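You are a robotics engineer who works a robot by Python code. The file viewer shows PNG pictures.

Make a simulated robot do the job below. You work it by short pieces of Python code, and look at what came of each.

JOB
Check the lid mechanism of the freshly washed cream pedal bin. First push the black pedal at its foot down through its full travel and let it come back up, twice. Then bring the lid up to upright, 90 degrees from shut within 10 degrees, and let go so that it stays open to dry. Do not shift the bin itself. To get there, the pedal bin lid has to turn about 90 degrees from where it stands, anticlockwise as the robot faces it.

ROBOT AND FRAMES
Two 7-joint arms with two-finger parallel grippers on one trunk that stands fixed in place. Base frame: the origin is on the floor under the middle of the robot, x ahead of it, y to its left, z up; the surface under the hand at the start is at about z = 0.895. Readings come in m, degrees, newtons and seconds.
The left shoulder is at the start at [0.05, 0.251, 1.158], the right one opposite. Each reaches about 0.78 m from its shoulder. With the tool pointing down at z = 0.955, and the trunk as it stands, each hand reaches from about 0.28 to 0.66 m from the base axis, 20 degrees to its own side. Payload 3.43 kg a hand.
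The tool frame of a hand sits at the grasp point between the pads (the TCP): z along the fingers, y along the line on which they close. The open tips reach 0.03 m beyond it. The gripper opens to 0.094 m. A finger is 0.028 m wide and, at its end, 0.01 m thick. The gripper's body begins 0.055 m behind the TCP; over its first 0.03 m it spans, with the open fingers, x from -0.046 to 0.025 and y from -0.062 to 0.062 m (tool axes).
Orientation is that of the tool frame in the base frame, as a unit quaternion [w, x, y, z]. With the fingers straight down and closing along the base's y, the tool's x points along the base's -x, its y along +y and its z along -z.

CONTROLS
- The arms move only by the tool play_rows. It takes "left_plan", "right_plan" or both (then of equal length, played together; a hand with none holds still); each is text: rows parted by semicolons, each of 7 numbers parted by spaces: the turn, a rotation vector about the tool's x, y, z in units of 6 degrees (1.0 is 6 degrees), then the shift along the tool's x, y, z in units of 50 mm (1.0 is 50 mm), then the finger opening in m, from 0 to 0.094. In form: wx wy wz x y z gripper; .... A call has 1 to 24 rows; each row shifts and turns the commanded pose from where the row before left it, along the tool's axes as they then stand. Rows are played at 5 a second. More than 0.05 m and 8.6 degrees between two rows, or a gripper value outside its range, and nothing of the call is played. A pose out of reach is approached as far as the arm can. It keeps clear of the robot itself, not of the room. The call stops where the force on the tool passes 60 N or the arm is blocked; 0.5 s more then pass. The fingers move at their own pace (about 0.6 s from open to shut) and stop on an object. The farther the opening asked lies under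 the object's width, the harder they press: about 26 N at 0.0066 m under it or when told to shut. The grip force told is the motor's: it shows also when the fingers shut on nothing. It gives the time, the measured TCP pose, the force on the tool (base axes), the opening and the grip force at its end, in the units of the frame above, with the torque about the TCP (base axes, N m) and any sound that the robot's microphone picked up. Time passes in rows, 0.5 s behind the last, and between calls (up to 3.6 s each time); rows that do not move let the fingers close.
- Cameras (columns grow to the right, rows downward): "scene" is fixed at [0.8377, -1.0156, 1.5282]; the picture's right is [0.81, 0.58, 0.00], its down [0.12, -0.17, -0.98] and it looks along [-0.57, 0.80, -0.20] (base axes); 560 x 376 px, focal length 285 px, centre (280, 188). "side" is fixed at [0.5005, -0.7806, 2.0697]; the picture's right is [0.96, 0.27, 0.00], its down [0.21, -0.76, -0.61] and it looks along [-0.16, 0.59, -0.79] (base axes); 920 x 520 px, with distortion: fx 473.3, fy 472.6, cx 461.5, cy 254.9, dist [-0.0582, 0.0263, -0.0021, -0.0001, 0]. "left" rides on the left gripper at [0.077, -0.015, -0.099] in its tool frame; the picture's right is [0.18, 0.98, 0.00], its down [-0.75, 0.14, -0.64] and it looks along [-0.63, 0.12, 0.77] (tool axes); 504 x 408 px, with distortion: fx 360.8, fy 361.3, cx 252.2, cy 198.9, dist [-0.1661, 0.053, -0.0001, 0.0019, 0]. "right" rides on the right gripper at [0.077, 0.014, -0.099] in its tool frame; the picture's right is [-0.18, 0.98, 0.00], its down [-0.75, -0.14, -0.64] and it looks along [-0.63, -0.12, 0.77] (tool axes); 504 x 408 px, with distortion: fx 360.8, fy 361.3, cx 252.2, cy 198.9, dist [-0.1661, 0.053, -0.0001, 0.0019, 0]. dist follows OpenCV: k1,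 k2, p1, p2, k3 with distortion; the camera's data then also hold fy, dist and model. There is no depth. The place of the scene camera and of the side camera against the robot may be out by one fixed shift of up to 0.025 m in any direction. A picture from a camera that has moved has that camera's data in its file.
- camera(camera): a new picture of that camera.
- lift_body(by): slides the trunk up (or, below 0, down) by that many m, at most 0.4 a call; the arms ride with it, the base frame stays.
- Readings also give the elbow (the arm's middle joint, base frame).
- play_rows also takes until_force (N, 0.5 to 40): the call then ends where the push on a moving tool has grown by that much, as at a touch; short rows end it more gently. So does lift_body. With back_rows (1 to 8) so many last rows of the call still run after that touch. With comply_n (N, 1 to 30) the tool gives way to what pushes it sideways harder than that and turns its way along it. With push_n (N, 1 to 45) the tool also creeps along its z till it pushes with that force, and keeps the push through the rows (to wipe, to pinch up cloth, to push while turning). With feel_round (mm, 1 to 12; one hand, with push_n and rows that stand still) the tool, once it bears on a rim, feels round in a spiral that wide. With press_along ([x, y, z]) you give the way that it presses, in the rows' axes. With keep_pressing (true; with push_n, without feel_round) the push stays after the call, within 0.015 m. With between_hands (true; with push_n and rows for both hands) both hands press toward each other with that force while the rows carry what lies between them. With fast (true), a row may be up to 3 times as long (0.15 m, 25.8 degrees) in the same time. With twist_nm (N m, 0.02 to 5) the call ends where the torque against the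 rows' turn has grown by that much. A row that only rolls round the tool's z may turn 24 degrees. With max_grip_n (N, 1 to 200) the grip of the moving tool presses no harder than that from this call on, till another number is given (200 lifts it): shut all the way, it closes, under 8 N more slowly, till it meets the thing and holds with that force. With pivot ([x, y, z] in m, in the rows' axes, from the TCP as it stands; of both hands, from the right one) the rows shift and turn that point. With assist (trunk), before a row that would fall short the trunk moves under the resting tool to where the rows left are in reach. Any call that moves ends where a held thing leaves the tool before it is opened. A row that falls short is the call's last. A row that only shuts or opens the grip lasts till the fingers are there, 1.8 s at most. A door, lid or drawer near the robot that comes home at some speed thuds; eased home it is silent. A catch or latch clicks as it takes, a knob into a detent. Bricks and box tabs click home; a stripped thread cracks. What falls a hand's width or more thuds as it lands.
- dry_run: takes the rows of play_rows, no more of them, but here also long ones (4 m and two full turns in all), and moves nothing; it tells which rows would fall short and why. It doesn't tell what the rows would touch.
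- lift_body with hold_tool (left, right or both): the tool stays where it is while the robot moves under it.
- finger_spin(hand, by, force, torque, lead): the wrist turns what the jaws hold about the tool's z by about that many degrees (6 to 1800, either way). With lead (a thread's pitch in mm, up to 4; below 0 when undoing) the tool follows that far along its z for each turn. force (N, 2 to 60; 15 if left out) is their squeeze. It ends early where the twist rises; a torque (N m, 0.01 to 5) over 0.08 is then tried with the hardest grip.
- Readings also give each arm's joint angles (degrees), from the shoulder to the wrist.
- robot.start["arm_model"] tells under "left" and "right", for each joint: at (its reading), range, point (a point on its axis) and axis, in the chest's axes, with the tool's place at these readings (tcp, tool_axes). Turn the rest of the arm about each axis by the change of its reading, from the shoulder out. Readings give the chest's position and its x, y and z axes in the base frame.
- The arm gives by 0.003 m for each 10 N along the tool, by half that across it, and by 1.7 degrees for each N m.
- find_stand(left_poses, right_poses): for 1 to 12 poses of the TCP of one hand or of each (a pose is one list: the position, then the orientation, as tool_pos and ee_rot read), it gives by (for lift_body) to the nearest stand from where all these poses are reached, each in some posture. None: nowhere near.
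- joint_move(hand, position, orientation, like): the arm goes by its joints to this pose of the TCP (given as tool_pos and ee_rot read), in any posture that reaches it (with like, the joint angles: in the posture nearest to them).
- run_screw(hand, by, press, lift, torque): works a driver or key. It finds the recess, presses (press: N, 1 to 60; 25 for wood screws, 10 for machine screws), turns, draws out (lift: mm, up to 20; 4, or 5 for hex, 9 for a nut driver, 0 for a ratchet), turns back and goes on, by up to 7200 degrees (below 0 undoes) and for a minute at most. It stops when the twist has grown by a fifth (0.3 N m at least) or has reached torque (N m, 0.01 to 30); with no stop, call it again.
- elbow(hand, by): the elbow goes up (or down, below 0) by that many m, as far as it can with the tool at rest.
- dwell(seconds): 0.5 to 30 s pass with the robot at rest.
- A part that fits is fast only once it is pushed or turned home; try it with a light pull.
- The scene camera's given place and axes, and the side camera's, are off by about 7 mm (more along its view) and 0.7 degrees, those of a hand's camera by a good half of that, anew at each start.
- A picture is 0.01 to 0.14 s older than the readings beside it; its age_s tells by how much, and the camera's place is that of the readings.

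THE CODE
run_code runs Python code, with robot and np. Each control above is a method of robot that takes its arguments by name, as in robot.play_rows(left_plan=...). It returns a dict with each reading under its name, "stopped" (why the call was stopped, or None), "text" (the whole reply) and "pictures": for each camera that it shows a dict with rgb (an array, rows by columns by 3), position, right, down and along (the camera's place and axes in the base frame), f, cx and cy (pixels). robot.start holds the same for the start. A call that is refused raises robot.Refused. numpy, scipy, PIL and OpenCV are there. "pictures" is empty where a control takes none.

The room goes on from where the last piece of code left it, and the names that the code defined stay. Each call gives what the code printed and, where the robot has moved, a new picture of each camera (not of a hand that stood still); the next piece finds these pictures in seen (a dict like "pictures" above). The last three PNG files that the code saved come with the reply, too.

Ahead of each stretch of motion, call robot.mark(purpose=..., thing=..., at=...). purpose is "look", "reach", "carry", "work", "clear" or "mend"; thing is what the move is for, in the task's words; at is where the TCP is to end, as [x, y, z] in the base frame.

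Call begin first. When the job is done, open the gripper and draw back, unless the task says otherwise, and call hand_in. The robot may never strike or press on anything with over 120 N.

Request:
begin()

```text
The code runs in /workdir/runs/start0.
time: 0.0
left_tool_pos: [0.3016, 0.2014, 0.7569]
left_ee_rot: [0.447, 0.092, 0.889, -0.047]
left_ft_force: [0.6, 0.4, -0.4]
left_torque: [-0.03, -0.04, 0.03]
left_grip_width: 0.0939
left_grasp_force: 0.1
left_joint angles: [-40.3, 8.9, -8.8, 124.8, 0.3, -30.2, 1.0]
left_elbow: [-0.1249, 0.2935, 0.9219]
right_tool_pos: [0.3662, -0.171, 1.387]
right_ee_rot: [0.001, 0.0, 1.0, 0.0]
right_ft_force: [-0.6, -0.3, 0.4]
right_torque: [-0.01, -0.03, -0.02]
right_grip_width: 0.0939
right_grasp_force: 0.0
right_joint angles: [163.8, 11.3, -136.9, 58.6, -21.2, 115.2, -148.6]
right_elbow: [0.1437, -0.2936, 1.4359]
trunk travel left (down, up): [-0.374, 0.058]
chest position: [-0.0003, -0.001, 1.158]
chest axes: [[1.0, 0.0, 0.0], [0.0, 1.0, 0.0], [0.0, 0.0, 1.0]]
at 0 s; pictures: scene, right, left, side
```

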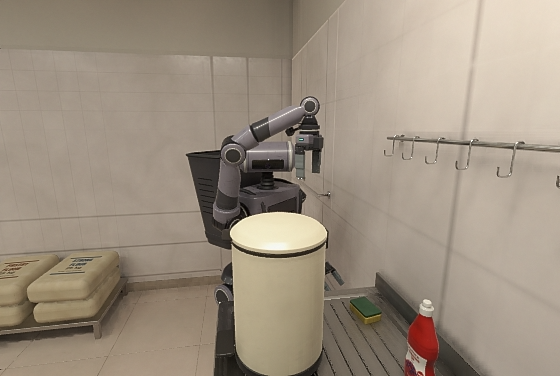

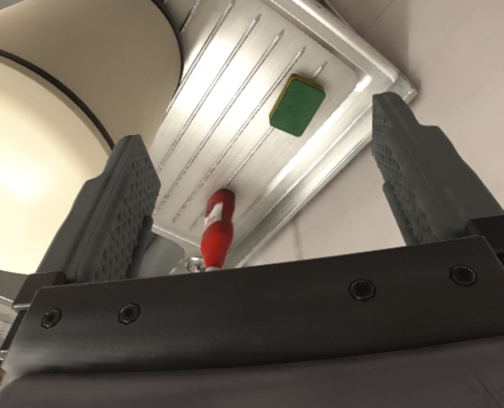

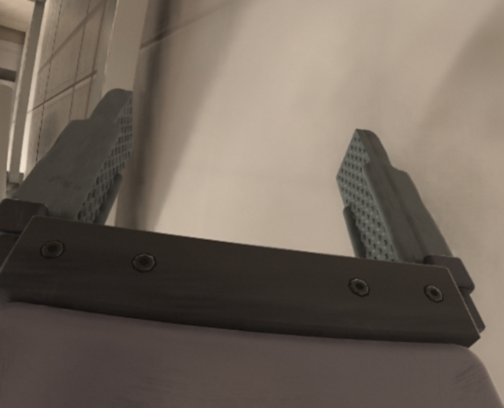

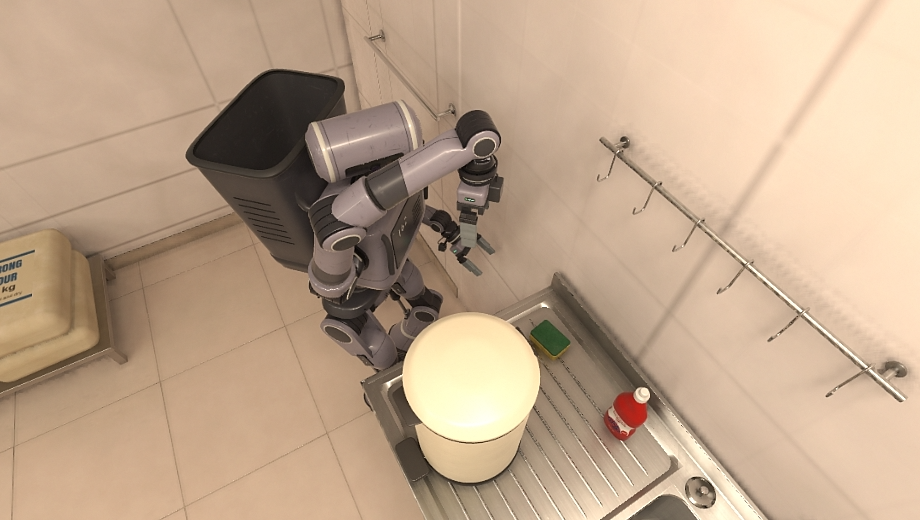

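```python
from PIL import Image
import json
P=robot.start['pictures']
for k,v in P.items():
    print(k,{a:(b if a!='rgb' else b.shape) for a,b in v.items()})
print({k:v for k,v in robot.start.items() if k not in('pictures',)})
def crop(img,box,s,name):
    im=Image.fromarray(img).crop(box); im=im.resize((int(im.width*s),int(im.height*s)),Image.LANCZOS); im.save(name)
crop(P['side']['rgb'],(340,280,680,520),4,'a.png')
crop(P['scene']['rgb'],(190,180,460,376),5,'b.png')
crop(P['right']['rgb'],(0,0,504,408),2.4,'c.png')
```

```text
scene {'position': array([ 0.8377, -1.0156,  1.5282]), 'right': array([0.8139, 0.581 , 0.    ]), 'down': array([ 0.1178, -0.1651, -0.9792]), 'along': array([-0.5689,  0.797 , -0.2028]), 'f': 285.4, 'cx': 280.0, 'cy': 188.0, 'age_s': 0.041, 'rgb': (376, 560, 3)}
right {'position': array([ 0.2886, -0.1567,  1.4872]), 'right': array([1.845e-01, 9.828e-01, 6.000e-04]), 'down': array([ 0.7531, -0.1417,  0.6424]), 'along': array([ 0.6315, -0.118 , -0.7663]), 'f': 360.8, 'cx': 252.2, 'cy': 198.9, 'fy': 361.3, 'dist': array([-1.661e-01,  5.300e-02, -1.000e-04,  1.900e-03,  0.000e+00]), 'model': 'radial', 'age_s': 0.029, 'rgb': (408, 504, 3)}
left {'position': array([0.1755, 0.2148, 0.7531]), 'right': array([ 0.0931,  0.9844, -0.1488]), 'down': array([-0.0376,  0.1528,  0.9875]), 'along': array([ 0.9949, -0.0864,  0.0513]), 'f': 360.8, 'cx': 252.2, 'cy': 198.9, 'fy': 361.3, 'dist': array([-1.661e-01,  5.300e-02, -1.000e-04,  1.900e-03,  0.000e+00]), 'model': 'radial', 'age_s': 0.025, 'rgb': (408, 504, 3)}
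side {'position': array([ 0.5005, -0.7806,  2.0697]), 'right': array([0.9636, 0.2672, 0.    ]), 'down': array([ 0.2119, -0.7644, -0.6089]), 'along': array([-0.1627,  0.5868, -0.7932]), 'f': 473.3, 'cx': 461.5, 'cy': 254.9, 'fy': 472.6, 'dist': array([-0.0582,  0.0263, -0.0021, -0.0001,  0.    ]), 'model': 'radial', 'age_s': 0.043, 'rgb': (520, 920, 3)}
{'stopped': None, 'text': 'time: 0.0\nleft_tool_pos: [0.3016, 0.2014, 0.7569]\nleft_ee_rot: [0.447, 0.092, 0.889, -0.047]\nleft_ft_force: [0.6, 0.4, -0.4]\nleft_torque: [-0.03, -0.04, 0.03]\nleft_grip_width: 0.0939\nleft_grasp_force: 0.1\nleft_joint angles: [-40.3, 8.9, -8.8, 124.8, 0.3, -30.2, 1.0]\nleft_elbow: [-0.1249, 0.2935, 0.9219]\nright_tool_pos: [0.3662, -0.171, 1.387]\nright_ee_rot: [0.001, 0.0, 1.0, 0.0]\nright_ft_force: [-0.6, -0.3, 0.4]\nright_torque: [-0.01, -0.03, -0.02]\nright_grip_width: 0.0939\nright_grasp_force: 0.0\nright_joint angles: [163.8, 11.3, -136.9, 58.6, -21.2, 115.2, -148.6]\nright_elbow: [0.1437, -0.2936, 1.4359]\ntrunk travel left (down, up): [-0.374, 0.058]\nchest position: [-0.0003, -0.001, 1.158]\nchest axes: [[1.0, 0.0, 0.0], [0.0, 1.0, 0.0], [0.0, 0.0, 1.0]]', 'time': 0.0, 'left_tool_pos': [0.3016, 0.2014, 0.7569], 'left_ee_rot': [0.447, 0.092, 0.889, -0.047], 'left_ft_force': [0.6, 0.4, -0.4], 'left_torque': [-0.03, -0.04, 0.03], 'left_grip_width': 0.0939, 'left_grasp_force': 0.1, 'left_joint angles': [-40.3, 8.9, -8.8, 124.8, 0.3, -30.2, 1.0], 'left_elbow': [-0.1249, 0.2935, 0.9219], 'right_tool_pos': [0.3662, -0.171, 1.387], 'right_ee_rot': [0.001, 0.0, 1.0, 0.0], 'right_ft_force': [-0.6, -0.3, 0.4], 'right_torque': [-0.01, -0.03, -0.02], 'right_grip_width': 0.0939, 'right_grasp_force': 0.0, 'right_joint angles': [163.8, 11.3, -136.9, 58.6, -21.2, 115.2, -148.6], 'right_elbow': [0.1437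, -0.2936, 1.4359], 'trunk travel left (down, up)': [-0.374, 0.058], 'chest position': [-0.0003, -0.001, 1.158], 'chest axes': [[1.0, 0.0, 0.0], [0.0, 1.0, 0.0], [0.0, 0.0, 1.0]], 'arm_model': {'left': {'at': [-40.26, 8.94, -8.77, 124.78, 0.28, -30.24, 1.03], 'range': [[-66.0, 170.0], [-23.0, 147.0], [-147.0, 147.0], [2.0, 144.0], [-164.0, 164.0], [-115.0, 115.0], [-172.0, 172.0]], 'point': [[0.05, 0.1867, 0.0], [0.05, 0.2511, 0.0], [-0.007, 0.265, -0.0673], [-0.1252, 0.2944, -0.2375], [-0.0378, 0.2756, -0.2674], [0.1524, 0.2341, -0.2889], [0.1956, 0.225, -0.3216]], 'axis': [[0.0, -1.0, 0.0], [0.7631, 0.0, -0.6463], [0.6385, -0.1554, 0.7538], [-0.2156, -0.9763, -0.0187], [-0.971, 0.2123, 0.1095], [-0.2151, -0.9765, -0.0139], [-0.7865, 0.1648, 0.5952]], 'slides': [False, False, False, False, False, False, False], 'tcp': [0.3018, 0.2028, -0.402], 'tool_axes': [[-0.5827, 0.1214, -0.8036], [0.2047, 0.9788, -0.0005], [0.7865, -0.1648, -0.5952]]}, 'right': {'at': [163.83, 11.27, -136.87, 58.63, -21.22, 115.16, -148.63], 'range': [[-66.0, 170.0], [-23.0, 147.0], [-147.0, 147.0], [2.0, 144.0], [-164.0, 164.0], [-115.0, 115.0], [-172.0, 172.0]], 'point': [[0.05, -0.1867, 0.0], [0.05, -0.2511, 0.0], [0.0744, -0.2686, 0.0841], [0.1461, -0.2959, 0.2788], [0.2142, -0.2629, 0.335], [0.3655, -0.1707, 0.4184], [0.3656, -0.1706, 0.3634]], 'axis': [[0.0, -1.0, 0.0], [0.9604, 0.0, -0.2786], [0.2732, -0.1955, 0.9419], [-0.6168, 0.7158, 0.3275], [0.7725, 0.4706, 0.4263], [-0.5203, 0.854, 0.0], [0.0011, 0.0007, -1.0]], 'slides': [False, False, False, False, False, False, False], 'tcp': [0.3657, -0.1706, 0.2284], 'tool_axes': [[-1.0, 0.0004, -0.0011], [0.0004, 1.0, 0.0007], [0.0011, 0.0007, -1.0]]}}}
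at 0 s; pictures: a.png, b.png, c.png
```

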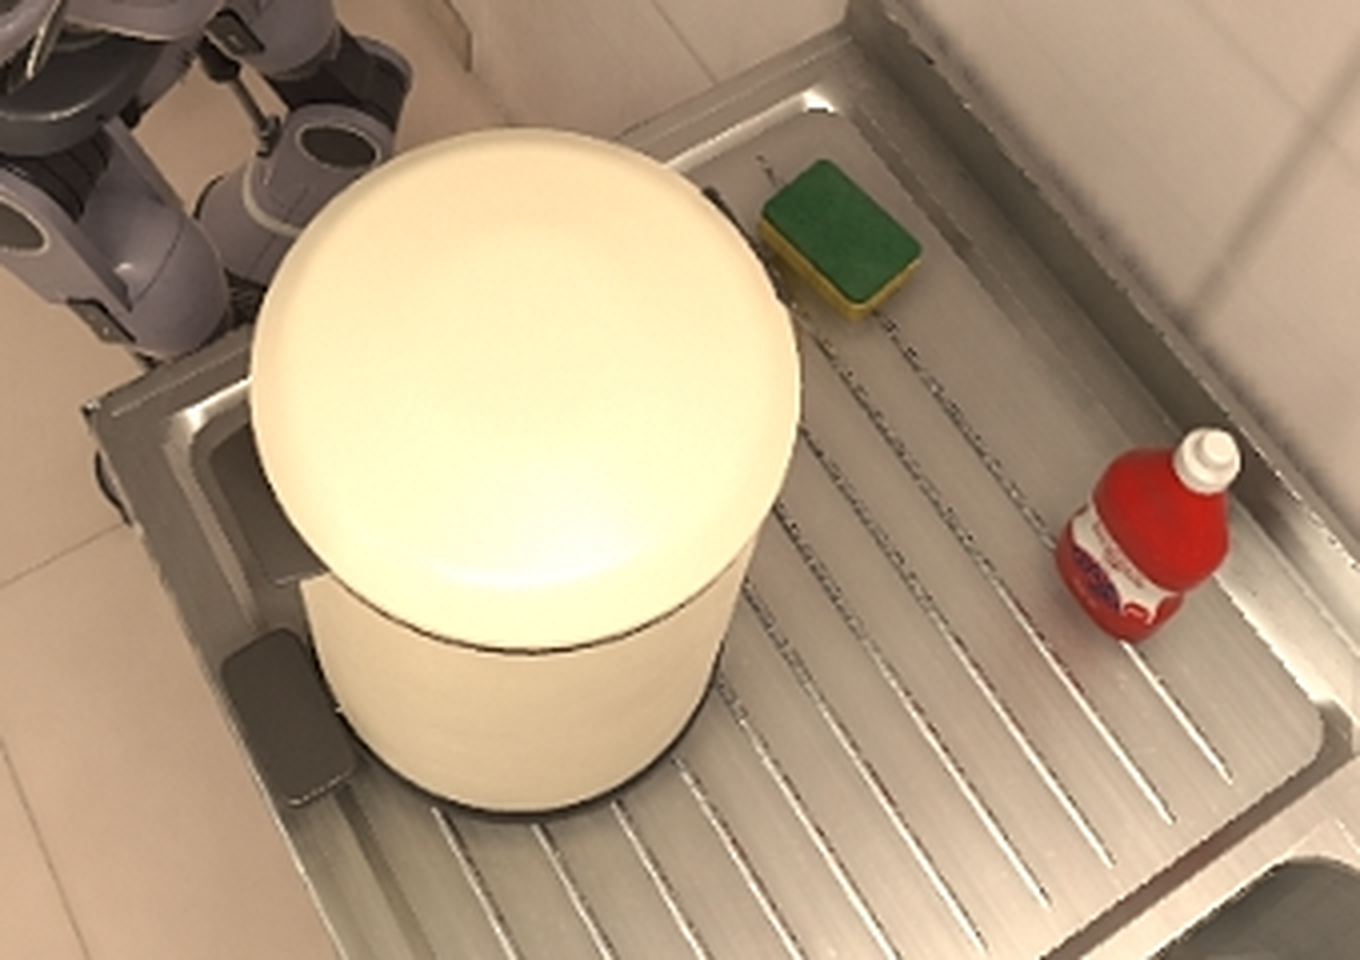

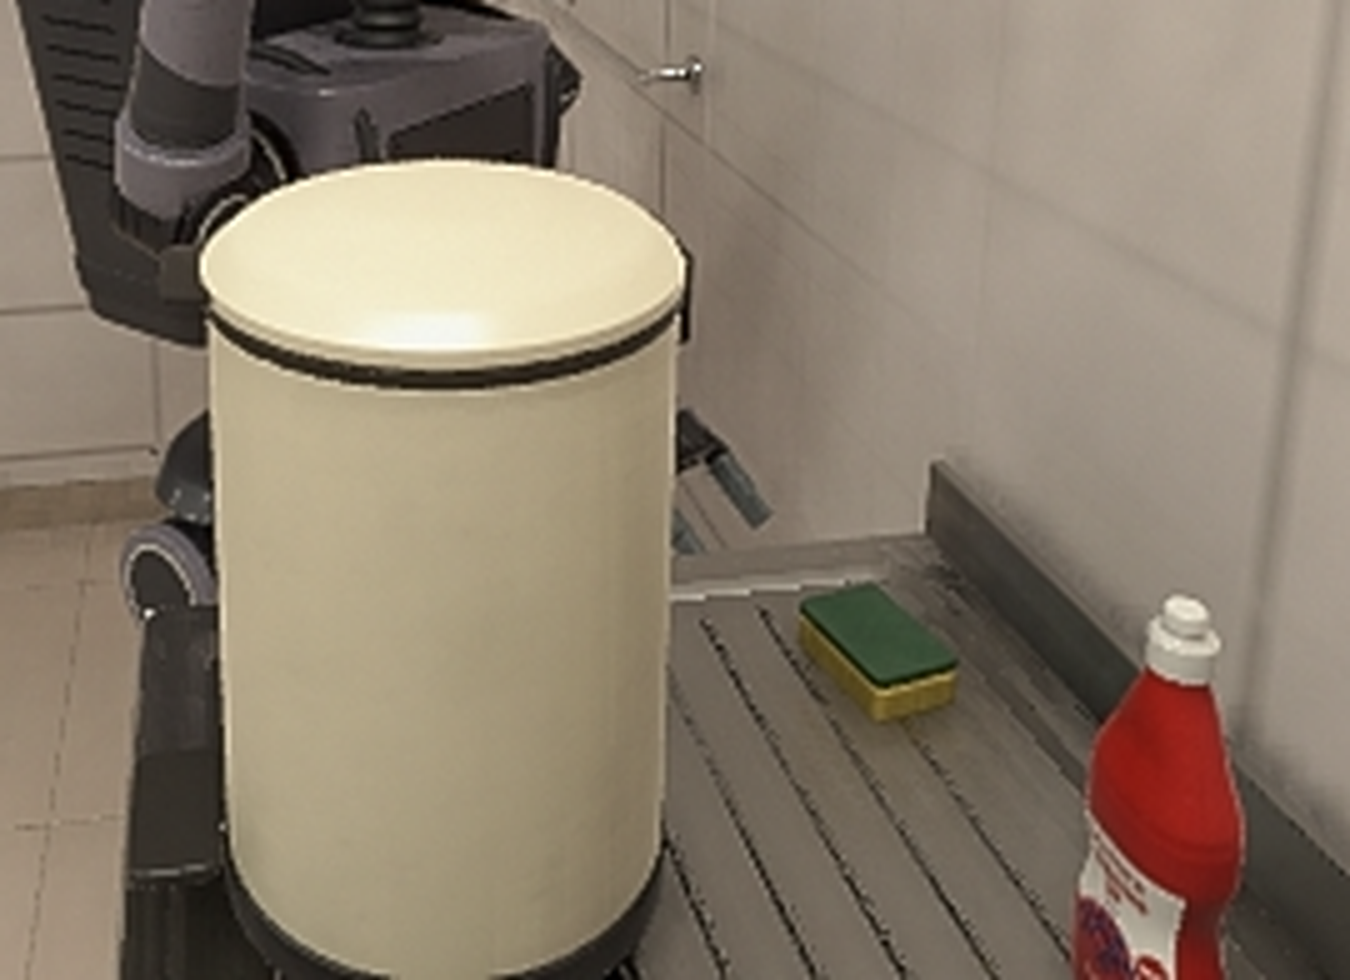

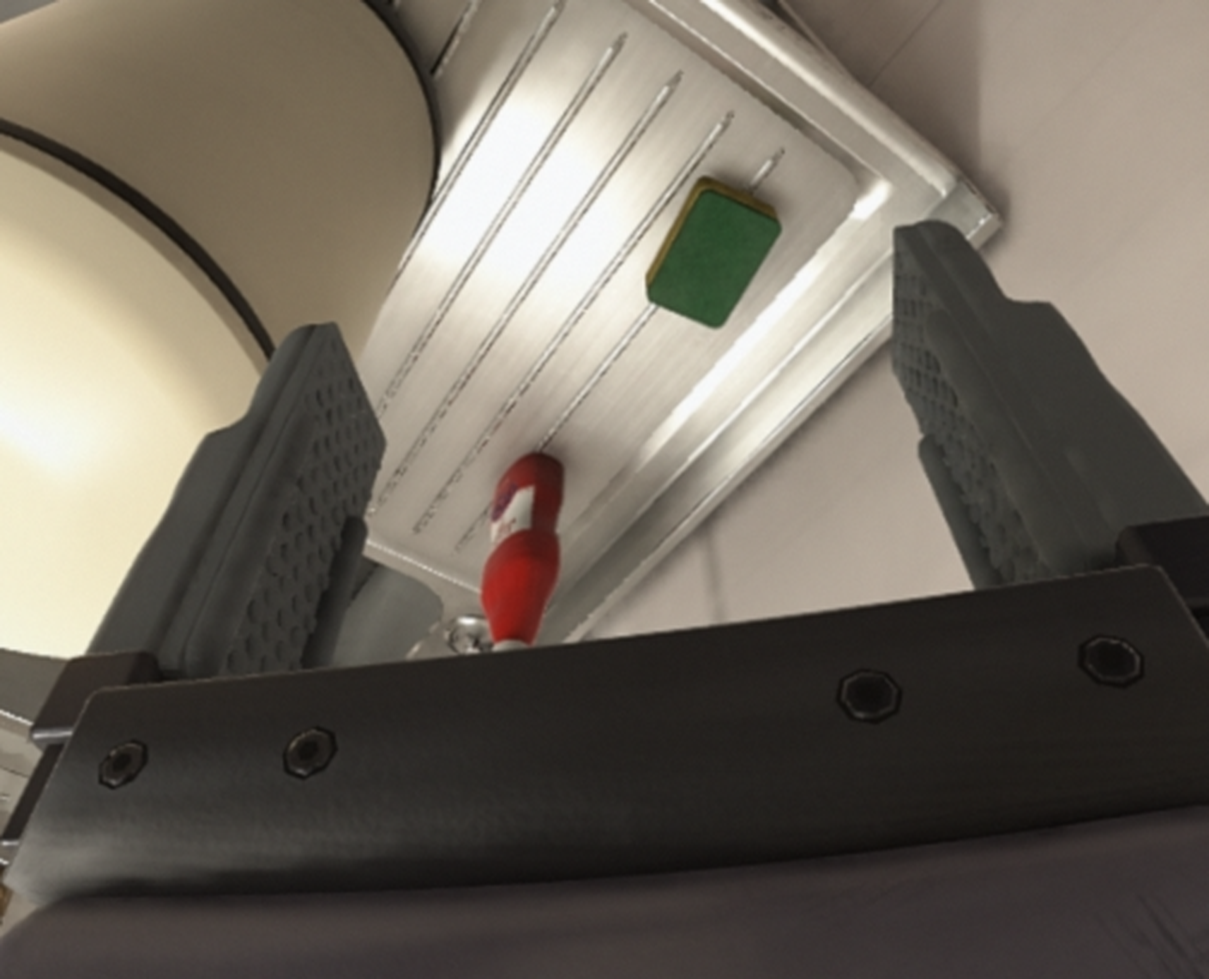

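```python
import cv2
from scipy.optimize import least_squares
from scipy.spatial.transform import Rotation as Rot
def K(c): return np.array([[c['f'],0,c['cx']],[0,c.get('fy',c['f']),c['cy']],[0,0,1.]])
def D(c): return np.array(c.get('dist',np.zeros(5)),float)
def Rm(c): return np.array([c['right'],c['down'],c['along']])
def proj(c,X):
    X=np.atleast_2d(np.array(X,float)); Y=(X-c['position'])@Rm(c).T
    return cv2.projectPoints(Y,np.zeros(3),np.zeros(3),K(c),D(c))[0].reshape(-1,2)
def ray(c,uv):
    n=cv2.undistortPointsIter(np.array(uv,float).reshape(-1,1,2),K(c),D(c),None,None,(3,100,1e-9)).reshape(-1,2)
    d=np.c_[n,np.ones(len(n))]@Rm(c); return d/np.linalg.norm(d,axis=1)[:,None]
def onz(c,uv,z):
    d=ray(c,uv); t=(z-c['position'][2])/d[:,2]; return c['position']+d*t[:,None]
def tri(obs):
    A=np.zeros((3,3));b=np.zeros(3)
    for c,uv in obs:
        d=ray(c,uv)[0];M=np.eye(3)-np.outer(d,d);A+=M;b+=M@c['position']
    X=np.linalg.solve(A,b)
    return X,[np.round(proj(c,X)[0]-uv,1) for c,uv in obs]
sa=lambda x,y:np.array([340+x/4-.5+.125,280+y/4-.5+.125])
sb=lambda x,y:np.array([190+x/5-.4,180+y/5-.4])
sc=lambda x,y:np.array([x/2.4-.3,y/2.4-.3])
S,C,R=P['side'],P['scene'],P['right']
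np.set_printoptions(precision=4,suppress=True)
print('sponge',tri([(S,sa(825,158)),(C,sb(872,582)),(R,sc(782,222))]))
print('sponge',tri([(S,sa(762,213)),(C,sb(800,602)),(R,sc(703,188))]))
print('sponge',tri([(S,sa(857,303)),(C,sb(880,688)),(R,sc(647,298))]))
print('sponge',tri([(S,sa(922,248)),(C,sb(960,665)),(R,sc(720,330))]))
print('cap',tri([(S,sa(1215,445)),(C,sb(1187,600))]))
print('pedal',tri([(S,sa(293,808)),(C,sb(128,875))]))
print('pedal',tri([(S,sa(357,770)),(C,sb(218,875))]))
print('pedal',tri([(S,sa(222,657)),(C,sb(135,755))]))
print('corner',tri([(S,sa(88,408)),(C,sb(147,612))]))
# lid
ls=[sa(*p) for p in [(250,385),(290,255),(400,155),(520,128),(650,157),(760,260),(801,385),(765,525),(660,620),(535,650),(400,620),(300,530)]]
lc=[sb(*p) for p in [(200,268),(245,208),(330,172),(440,158),(560,172),(650,215),(686,268),(650,317),(560,350),(440,361),(330,350),(240,315)]]
def circ(cx,cy,z,r,n=720):
    a=np.linspace(0,2*np.pi,n);return np.c_[cx+r*np.cos(a),cy+r*np.sin(a),np.full(n,z)]
def res(p):
    o=[]
    for c,pts in((S,ls),(C,lc)):
        q=proj(c,circ(*p,n=3000))
        o+= [np.linalg.norm(q-u,axis=1).min() for u in pts]
    return o
f=least_squares(res,[.45,-.45,1.27,.13],diff_step=1e-3);print(f.x,np.round(f.fun,1))
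```

```text
sponge (array([ 0.5464, -0.0863,  0.9346]), [array([-1. , -2.6]), array([0.2, 1.4]), array([-2.,  2.])])
sponge (array([ 0.513 , -0.1373,  0.9327]), [array([-0.7, -3.1]), array([0.2, 1.5]), array([-2.6,  1.6])])
sponge (array([ 0.5881, -0.1862,  0.9275]), [array([-0.1, -2.2]), array([0.4, 1. ]), array([-2.1,  0.1])])
sponge (array([ 0.6236, -0.1365,  0.9301]), [array([-0.2, -2. ]), array([0.2, 1. ]), array([-1.7,  0.5])])
cap (array([ 0.7666, -0.3307,  1.1379]), [array([ 1.3, -0.3]), array([-1.2,  0.2])])
pedal (array([ 0.3352, -0.5935,  0.9577]), [array([-1.4,  1.1]), array([ 1.5, -0.4])])
pedal (array([ 0.3632, -0.561 ,  0.9476]), [array([-0.4,  0.2]), array([ 0.4, -0.1])])
pedal (array([ 0.269 , -0.5278,  0.956 ]), [array([-1.7,  1.2]), array([ 1.6, -0.4])])
corner (array([ 0.1276, -0.3943,  0.9214]), [array([-0.5,  0.3]), array([ 0.4, -0.1])])
[ 0.4238 -0.4401  1.2703  0.1249] [0.8 1.  0.  0.1 0.1 1.3 0.8 0.2 0.1 0.4 0.5 1.7 1.  1.7 3.5 4.2 3.3 0.4
 0.6 1.3 2.2 2.5 2.3 1.2]
at 0 s; pictures: none, as the robot has not moved
```

```python
def avg(cam,n=8):
    ims=[robot.camera(camera=cam)['pictures'][cam] for _ in range(n)]
    c=dict(ims[-1]); c['rgb']=np.mean([i['rgb'].astype(float) for i in ims],0).round().astype(np.uint8); return c
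S=avg('side');C=avg('scene');R0=avg('right',4)
S0,C0=S,C
def gam(im,g=.65): return (255*(im/255.)**g).astype(np.uint8)
crop(gam(S['rgb']),(370,360,470,500),9,'a.png')
crop(gam(C['rgb']),(210,200,340,280),10,'b.png')
crop(gam(S['rgb']),(420,130,540,290),7,'c.png')
```

```text
at 0 s; pictures: a.png, b.png, c.png
```

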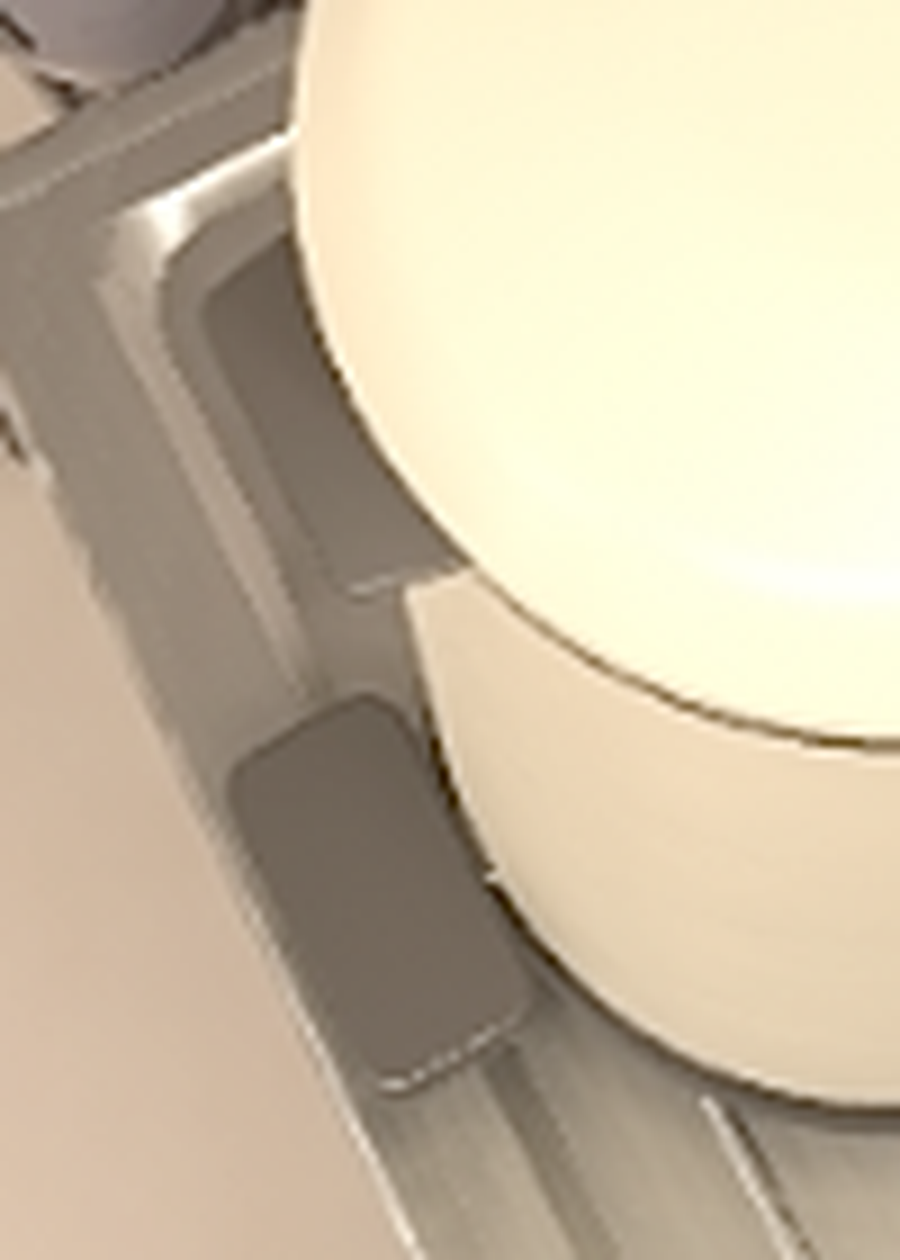

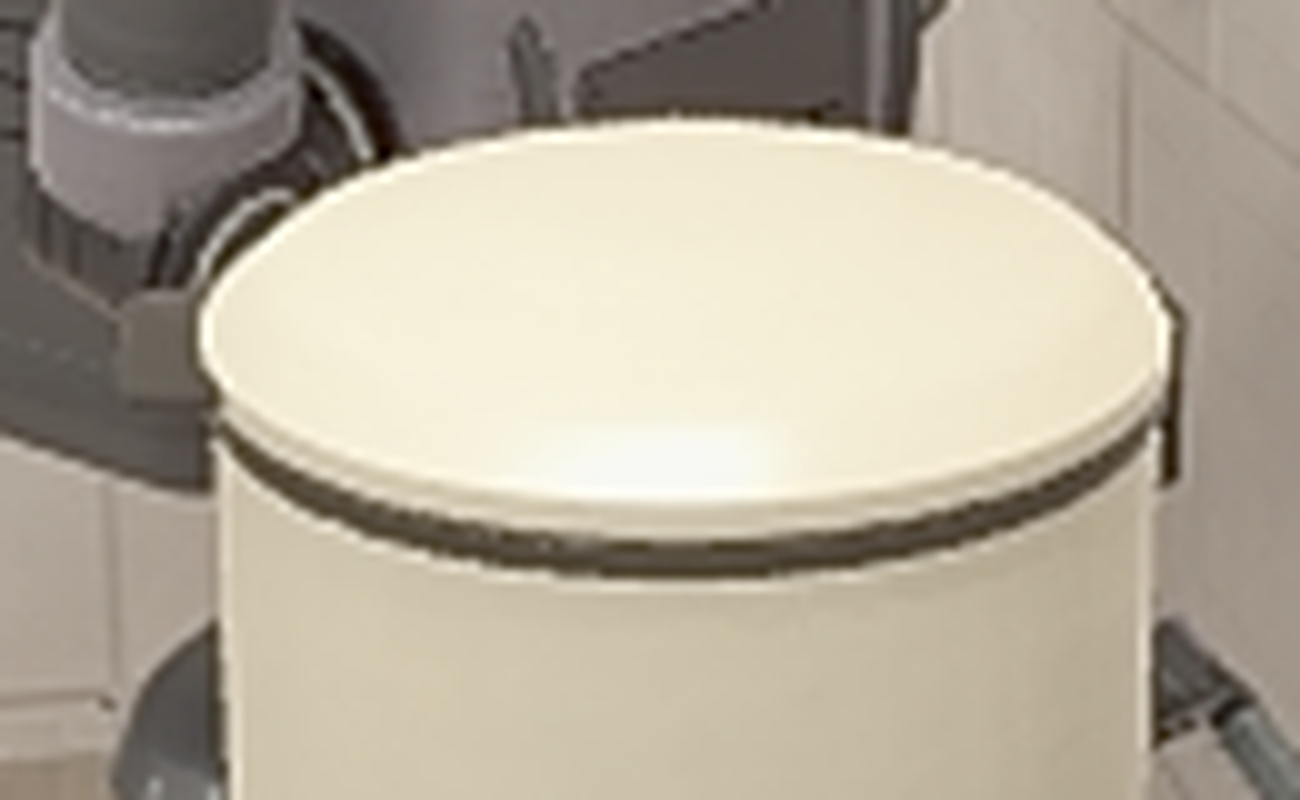

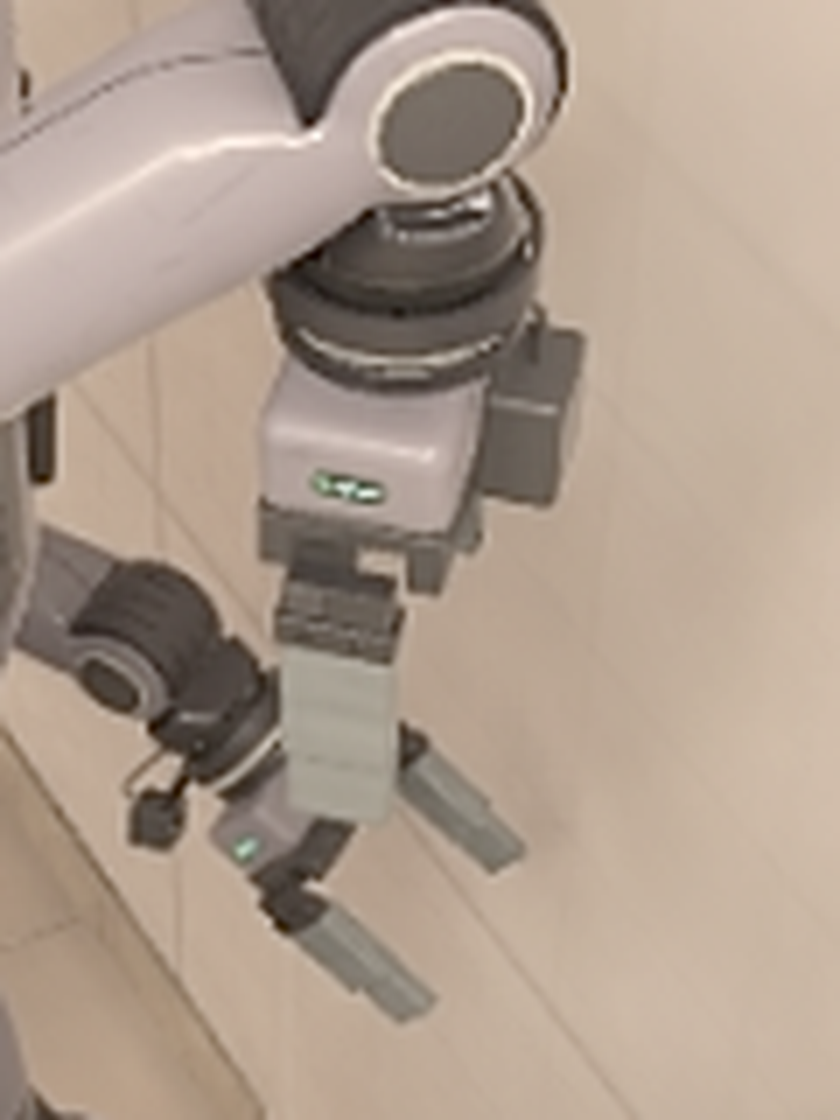

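```python
def Rq(q): return Rot.from_quat([q[1],q[2],q[3],q[0]]).as_matrix()
def qR(M):
    q=Rot.from_matrix(M).as_quat(); return [float(q[3]),float(q[0]),float(q[1]),float(q[2])]
st=robot.start
def tips(r,h):
    p=np.array(r[h+'_tool_pos']);M=Rq(r[h+'_ee_rot']);w=r[h+'_grip_width']/2
    return np.array([p+M@[sx*.014,sy*(w+t),.03] for sy in(-1,1) for t in (0,.01) for sx in(-1,1)])
def over(c,box,s,name,pts=[],lines=[],g=.7):
    im=Image.fromarray(gam(c['rgb'],g)).crop(box); im=np.array(im.resize((int(im.width*s),int(im.height*s)),Image.BICUBIC))
    T=lambda X:((proj(c,X)+.5-box[:2])*s-.5)
    for L in lines: cv2.polylines(im,[np.round(T(L)).astype(np.int32)],False,(0,120,255),1,cv2.LINE_AA)
    for X in pts:
        for u in T(X): cv2.circle(im,tuple(int(round(a)) for a in u),3,(255,0,0),-1)
    Image.fromarray(im).save(name)
over(S,(420,100,540,290),6,'a.png',[tips(st,'left'),tips(st,'right')])
over(C,(270,85,350,190),10,'b.png',[tips(st,'left'),tips(st,'right')])
over(C,(205,240,360,376),8,'c.png',[tips(st,'left'),tips(st,'right')],g=.5)
```

```text
at 0 s; pictures: a.png, b.png, c.png
```

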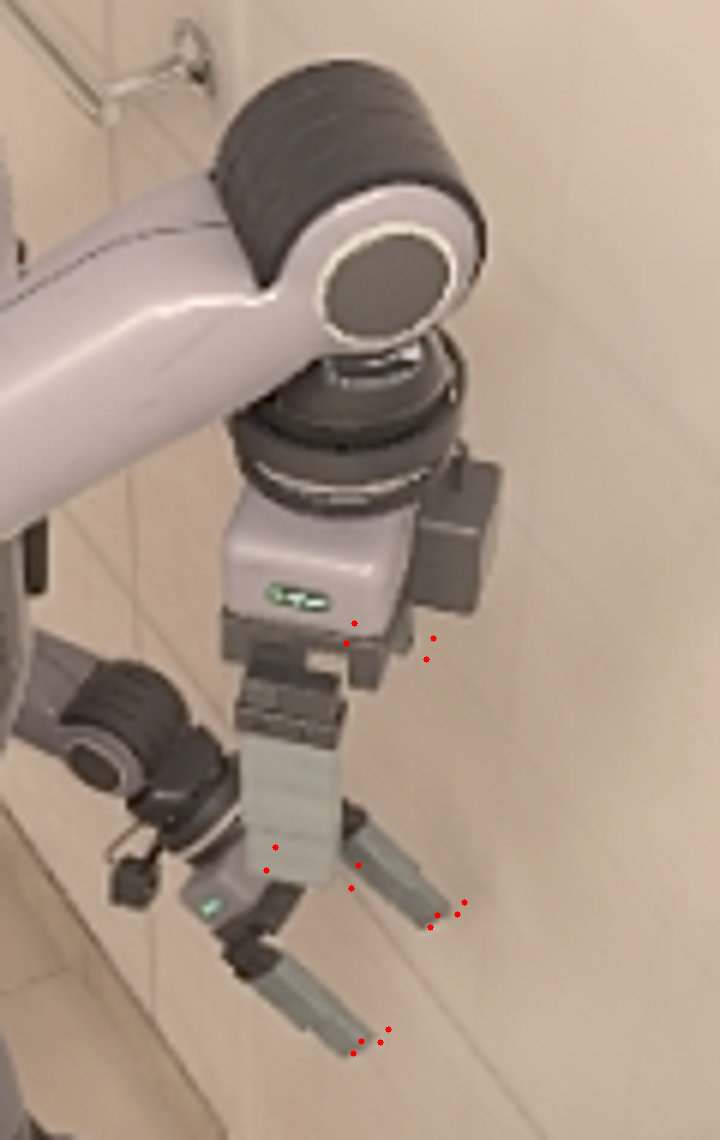

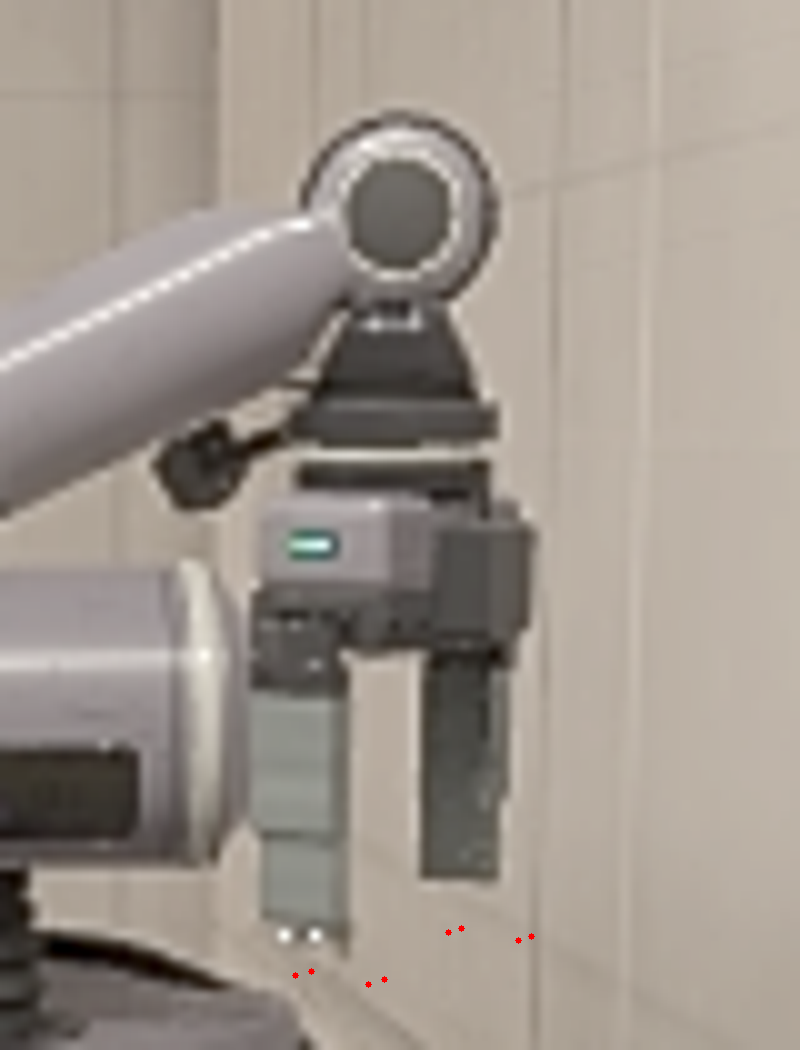

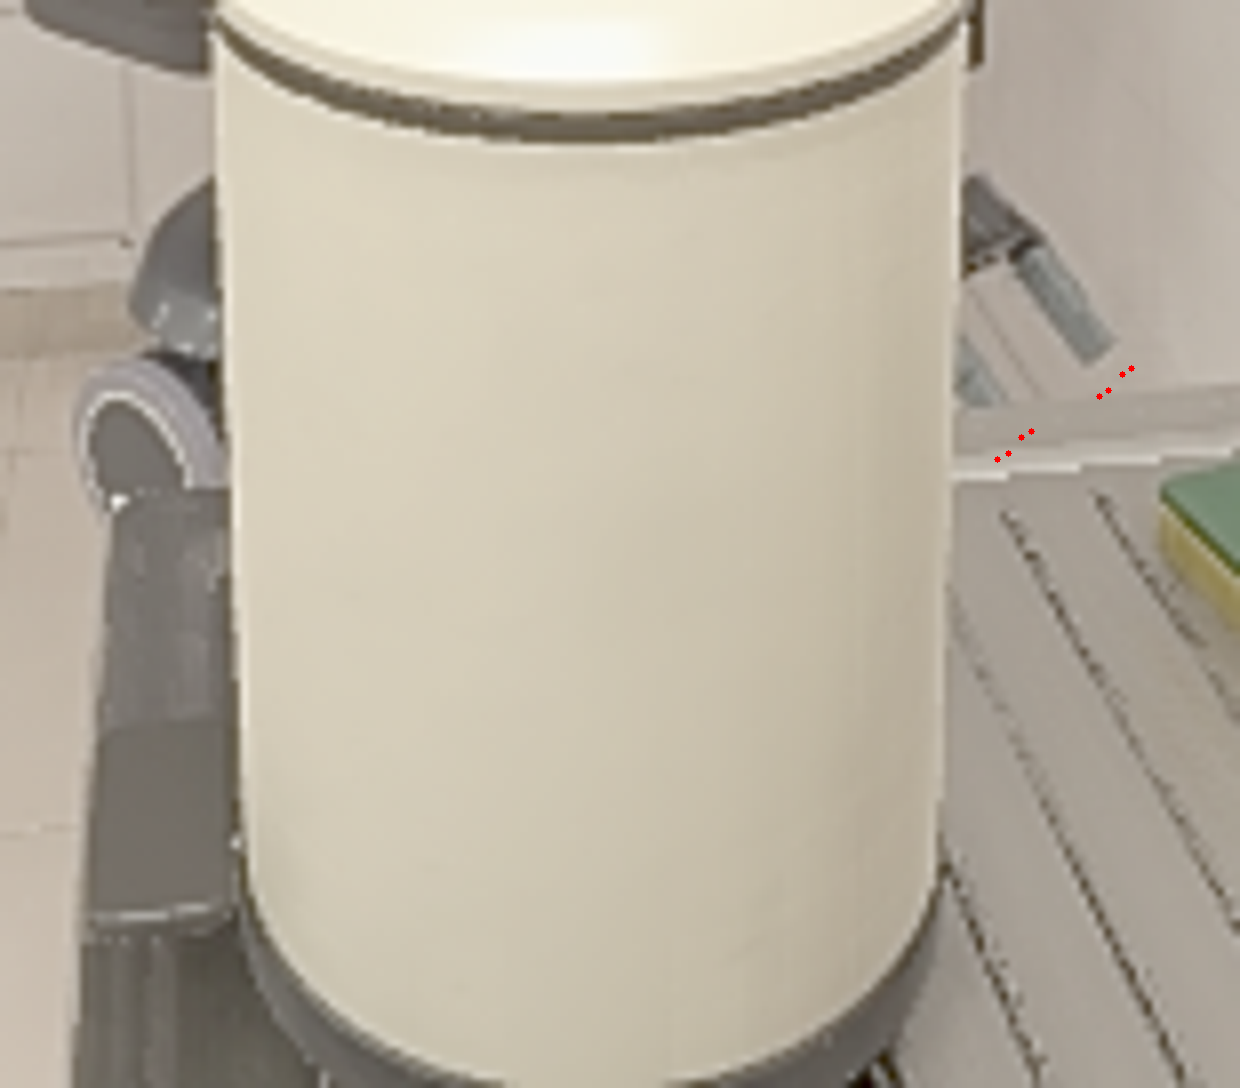

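```python
def px(box,s): return lambda x,y:np.array([box[0]+(x+.5)/s-.5,box[1]+(y+.5)/s-.5])
a6=px((420,100),6);b10=px((270,85),10);c8=px((205,240),8);a9=px((370,360),9);b10b=px((210,200),10)
TR,TL=tips(st,'right'),tips(st,'left')
# order: sy-,t0,(sx-,sx+); sy-,t.01 ; sy+,t0; sy+,t.01
mid=lambda T,i:(T[i]+T[i+1])/2
known=[('S',mid(TR,2),a6(289.5,877)),('S',mid(TL,2),a6(360,1048.5)),('S',mid(TL,4),a6(437.5,920)),
('C',mid(TR,2),b10(298.5,924)),('C',mid(TR,4),b10(455,880)),('C',mid(TL,4),c8(1098.5,353.5))]
W=np.array([0.3662,-0.171,1.387+.19]);Wax=np.array([.5203,-.854,0])
ties=[[('S',sa(825,158)),('C',sb(872,582)),('R',sc(782,222))],
[('S',sa(762,213)),('C',sb(800,602)),('R',sc(703,188))],
[('S',sa(857,303)),('C',sb(880,688)),('R',sc(647,298))],
[('S',sa(922,248)),('C',sb(960,665)),('R',sc(720,330))],
[('S',sa(1215,445)),('C',sb(1187,603))],
[('S',sa(88,408)),('C',c8(118,500))],
[('S',a9(450,1053)),('C',c8(155,914))],
[('S',a9(295,725)),('C',c8(165,722))],
[('S',a9(492,878)),('C',c8(238,843))],
[('S',sa(760,157)),('R',sc(781,151))]]
base={'S':S0,'C':C0,'R':R0}
def adj(c,dp,dr):
    c=dict(c);M=Rot.from_rotvec(dr).as_matrix();c['position']=c['position']+dp
    for k in('right','down','along'):c[k]=M@c[k]
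    return c
def cams(x): return {'S':adj(S0,x[0:3]+x[3:6],x[6:9]),'C':adj(C0,x[0:3]+x[9:12],x[12:15]),'R':adj(R0,x[15:18],x[18:21])}
def rs(x):
    cs=cams(x);o=[x[0:3]/.014,x[3:6]/.005,x[6:9]/.007,x[9:12]/.005,x[12:15]/.007,x[15:18]/.003,x[18:21]/.004,[(x[21]-.04)/.01]]
    for k,X,u in known:o.append((proj(cs[k],X)[0]-u)/.4)
    o.append((proj(cs['S'],W+Wax*x[21])[0]-a6(387,285))/.4);o.append((proj(cs['C'],W+Wax*x[21])[0]-b10(400,213))/.4)
    for i,t in enumerate(ties):
        for k,u in t:o.append((proj(cs[k],x[22+3*i:25+3*i])[0]-u)/.7)
    return np.concatenate(o)
x0=np.r_[np.zeros(21),.04,np.concatenate([tri([(base[k],u) for k,u in t])[0] for t in ties])]
f=least_squares(rs,x0,x_scale=.01);xc=f.x;print(xc[:21].reshape(-1,3),xc[21],xc[22:].reshape(-1,3),np.round(f.fun,1),sep='\n')
cs=cams(xc);S,C,R=cs['S'],cs['C'],cs['R']
# black rim lower edge
rimC=[b10b(*p) for p in[(225,447),(300,507),(450,557),(680,580),(900,555),(1050,505),(1140,440)]]
rimR=[sc(*p) for p in[(0,134),(80,170),(150,225),(210,285),(262,355)]]
rimS=[a9(*p) for p in[(560,645),(700,712),(850,748)]]+[sa(660,622),sa(720,578)]
def fitc(sets,p0):
    def res(p):
        o=[]
        for c,pts in sets:
            X=onz(c,pts,p[2]); o+=list(np.hypot(X[:,0]-p[0],X[:,1]-p[1])-p[3])
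        return np.array(o)*1000
    f=least_squares(res,p0);print(f.x,np.round(f.fun,1));return f.x
rim=fitc([(C,rimC),(R,rimR),(S,rimS)],[.43,-.44,1.24,.12])
print('tab',tri([(S,a9(340,600)),(C,b10b(118,402))]),tri([(S,a9(195,295)),(C,b10b(124,298))]))
over(S,(370,290,570,510),5,'a.png',lines=[circ(*rim),circ(rim[0],rim[1],.895,rim[3])])
over(C,(205,200,360,376),6,'b.png',lines=[circ(*rim),circ(rim[0],rim[1],.895,rim[3])])
over(R,(0,0,252,300),4,'c.png',lines=[circ(*rim),circ(rim[0],rim[1],.895,rim[3])])
```

```text
[[ 0.0053  0.0099 -0.0102]
 [ 0.0022 -0.0031  0.0029]
 [-0.0002  0.0026  0.0015]
 [-0.0015  0.0044 -0.0042]
 [-0.0076 -0.0004 -0.0009]
 [ 0.0011 -0.0012 -0.0003]
 [-0.001  -0.0005 -0.0011]]
0.033055133758244454
[[ 0.5522 -0.0828  0.9203]
 [ 0.5186 -0.1343  0.9189]
 [ 0.5943 -0.1851  0.9178]
 [ 0.6298 -0.1351  0.9199]
 [ 0.7727 -0.3184  1.117 ]
 [ 0.127  -0.381   0.8976]
 [ 0.3501 -0.5676  0.9352]
 [ 0.2861 -0.502   0.9349]
 [ 0.3457 -0.5239  0.9291]
 [ 0.5113 -0.0759  0.8906]]
[ 0.4  0.7 -0.7  0.4 -0.6  0.6 -0.   0.4  0.2 -0.3  0.9 -0.8 -1.1 -0.1
 -0.1  0.4 -0.4 -0.1 -0.2 -0.1 -0.3 -0.7 -0.1  0.2 -0.1 -0.2 -0.   0.1
 -0.  -0.6 -0.2 -0.   0.   0.1  0.2 -0.   0.3  0.4 -1.  -0.4 -0.1  0.7
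  0.2  0.6 -0.7 -0.9 -0.3  1.  -0.   0.5  0.6  0.4  0.2 -0.6 -0.1 -0.5
  0.5  0.5  0.1 -0.6 -0.  -0.4  0.5 -0.2 -0.6  0.2  0.2 -0.1 -0.3  0.
 -0.1  0.1  0.2 -0.   0.  -0.  -0.   0.  -0.5  0.3  0.6 -0.1  0.3 -0.2
 -0.1 -0.1]
[ 0.4262 -0.4296  1.2323  0.1223] [ 0.5  0.5  0.4  1.  -0.7 -1.5 -0.2 -0.   0.9 -0.7 -0.6  0.9 -0.6 -1.3
 -0.8  0.8  1.6]
tab (array([ 0.3472, -0.5533,  1.2467]), [array([-0.5,  0.3]), array([ 0.4, -0.1])]) (array([ 0.2994, -0.5052,  1.2487]), [array([-0.8,  0.5]), array([ 0.6, -0.1])])
at 0 s; pictures: a.png, b.png, c.png
```

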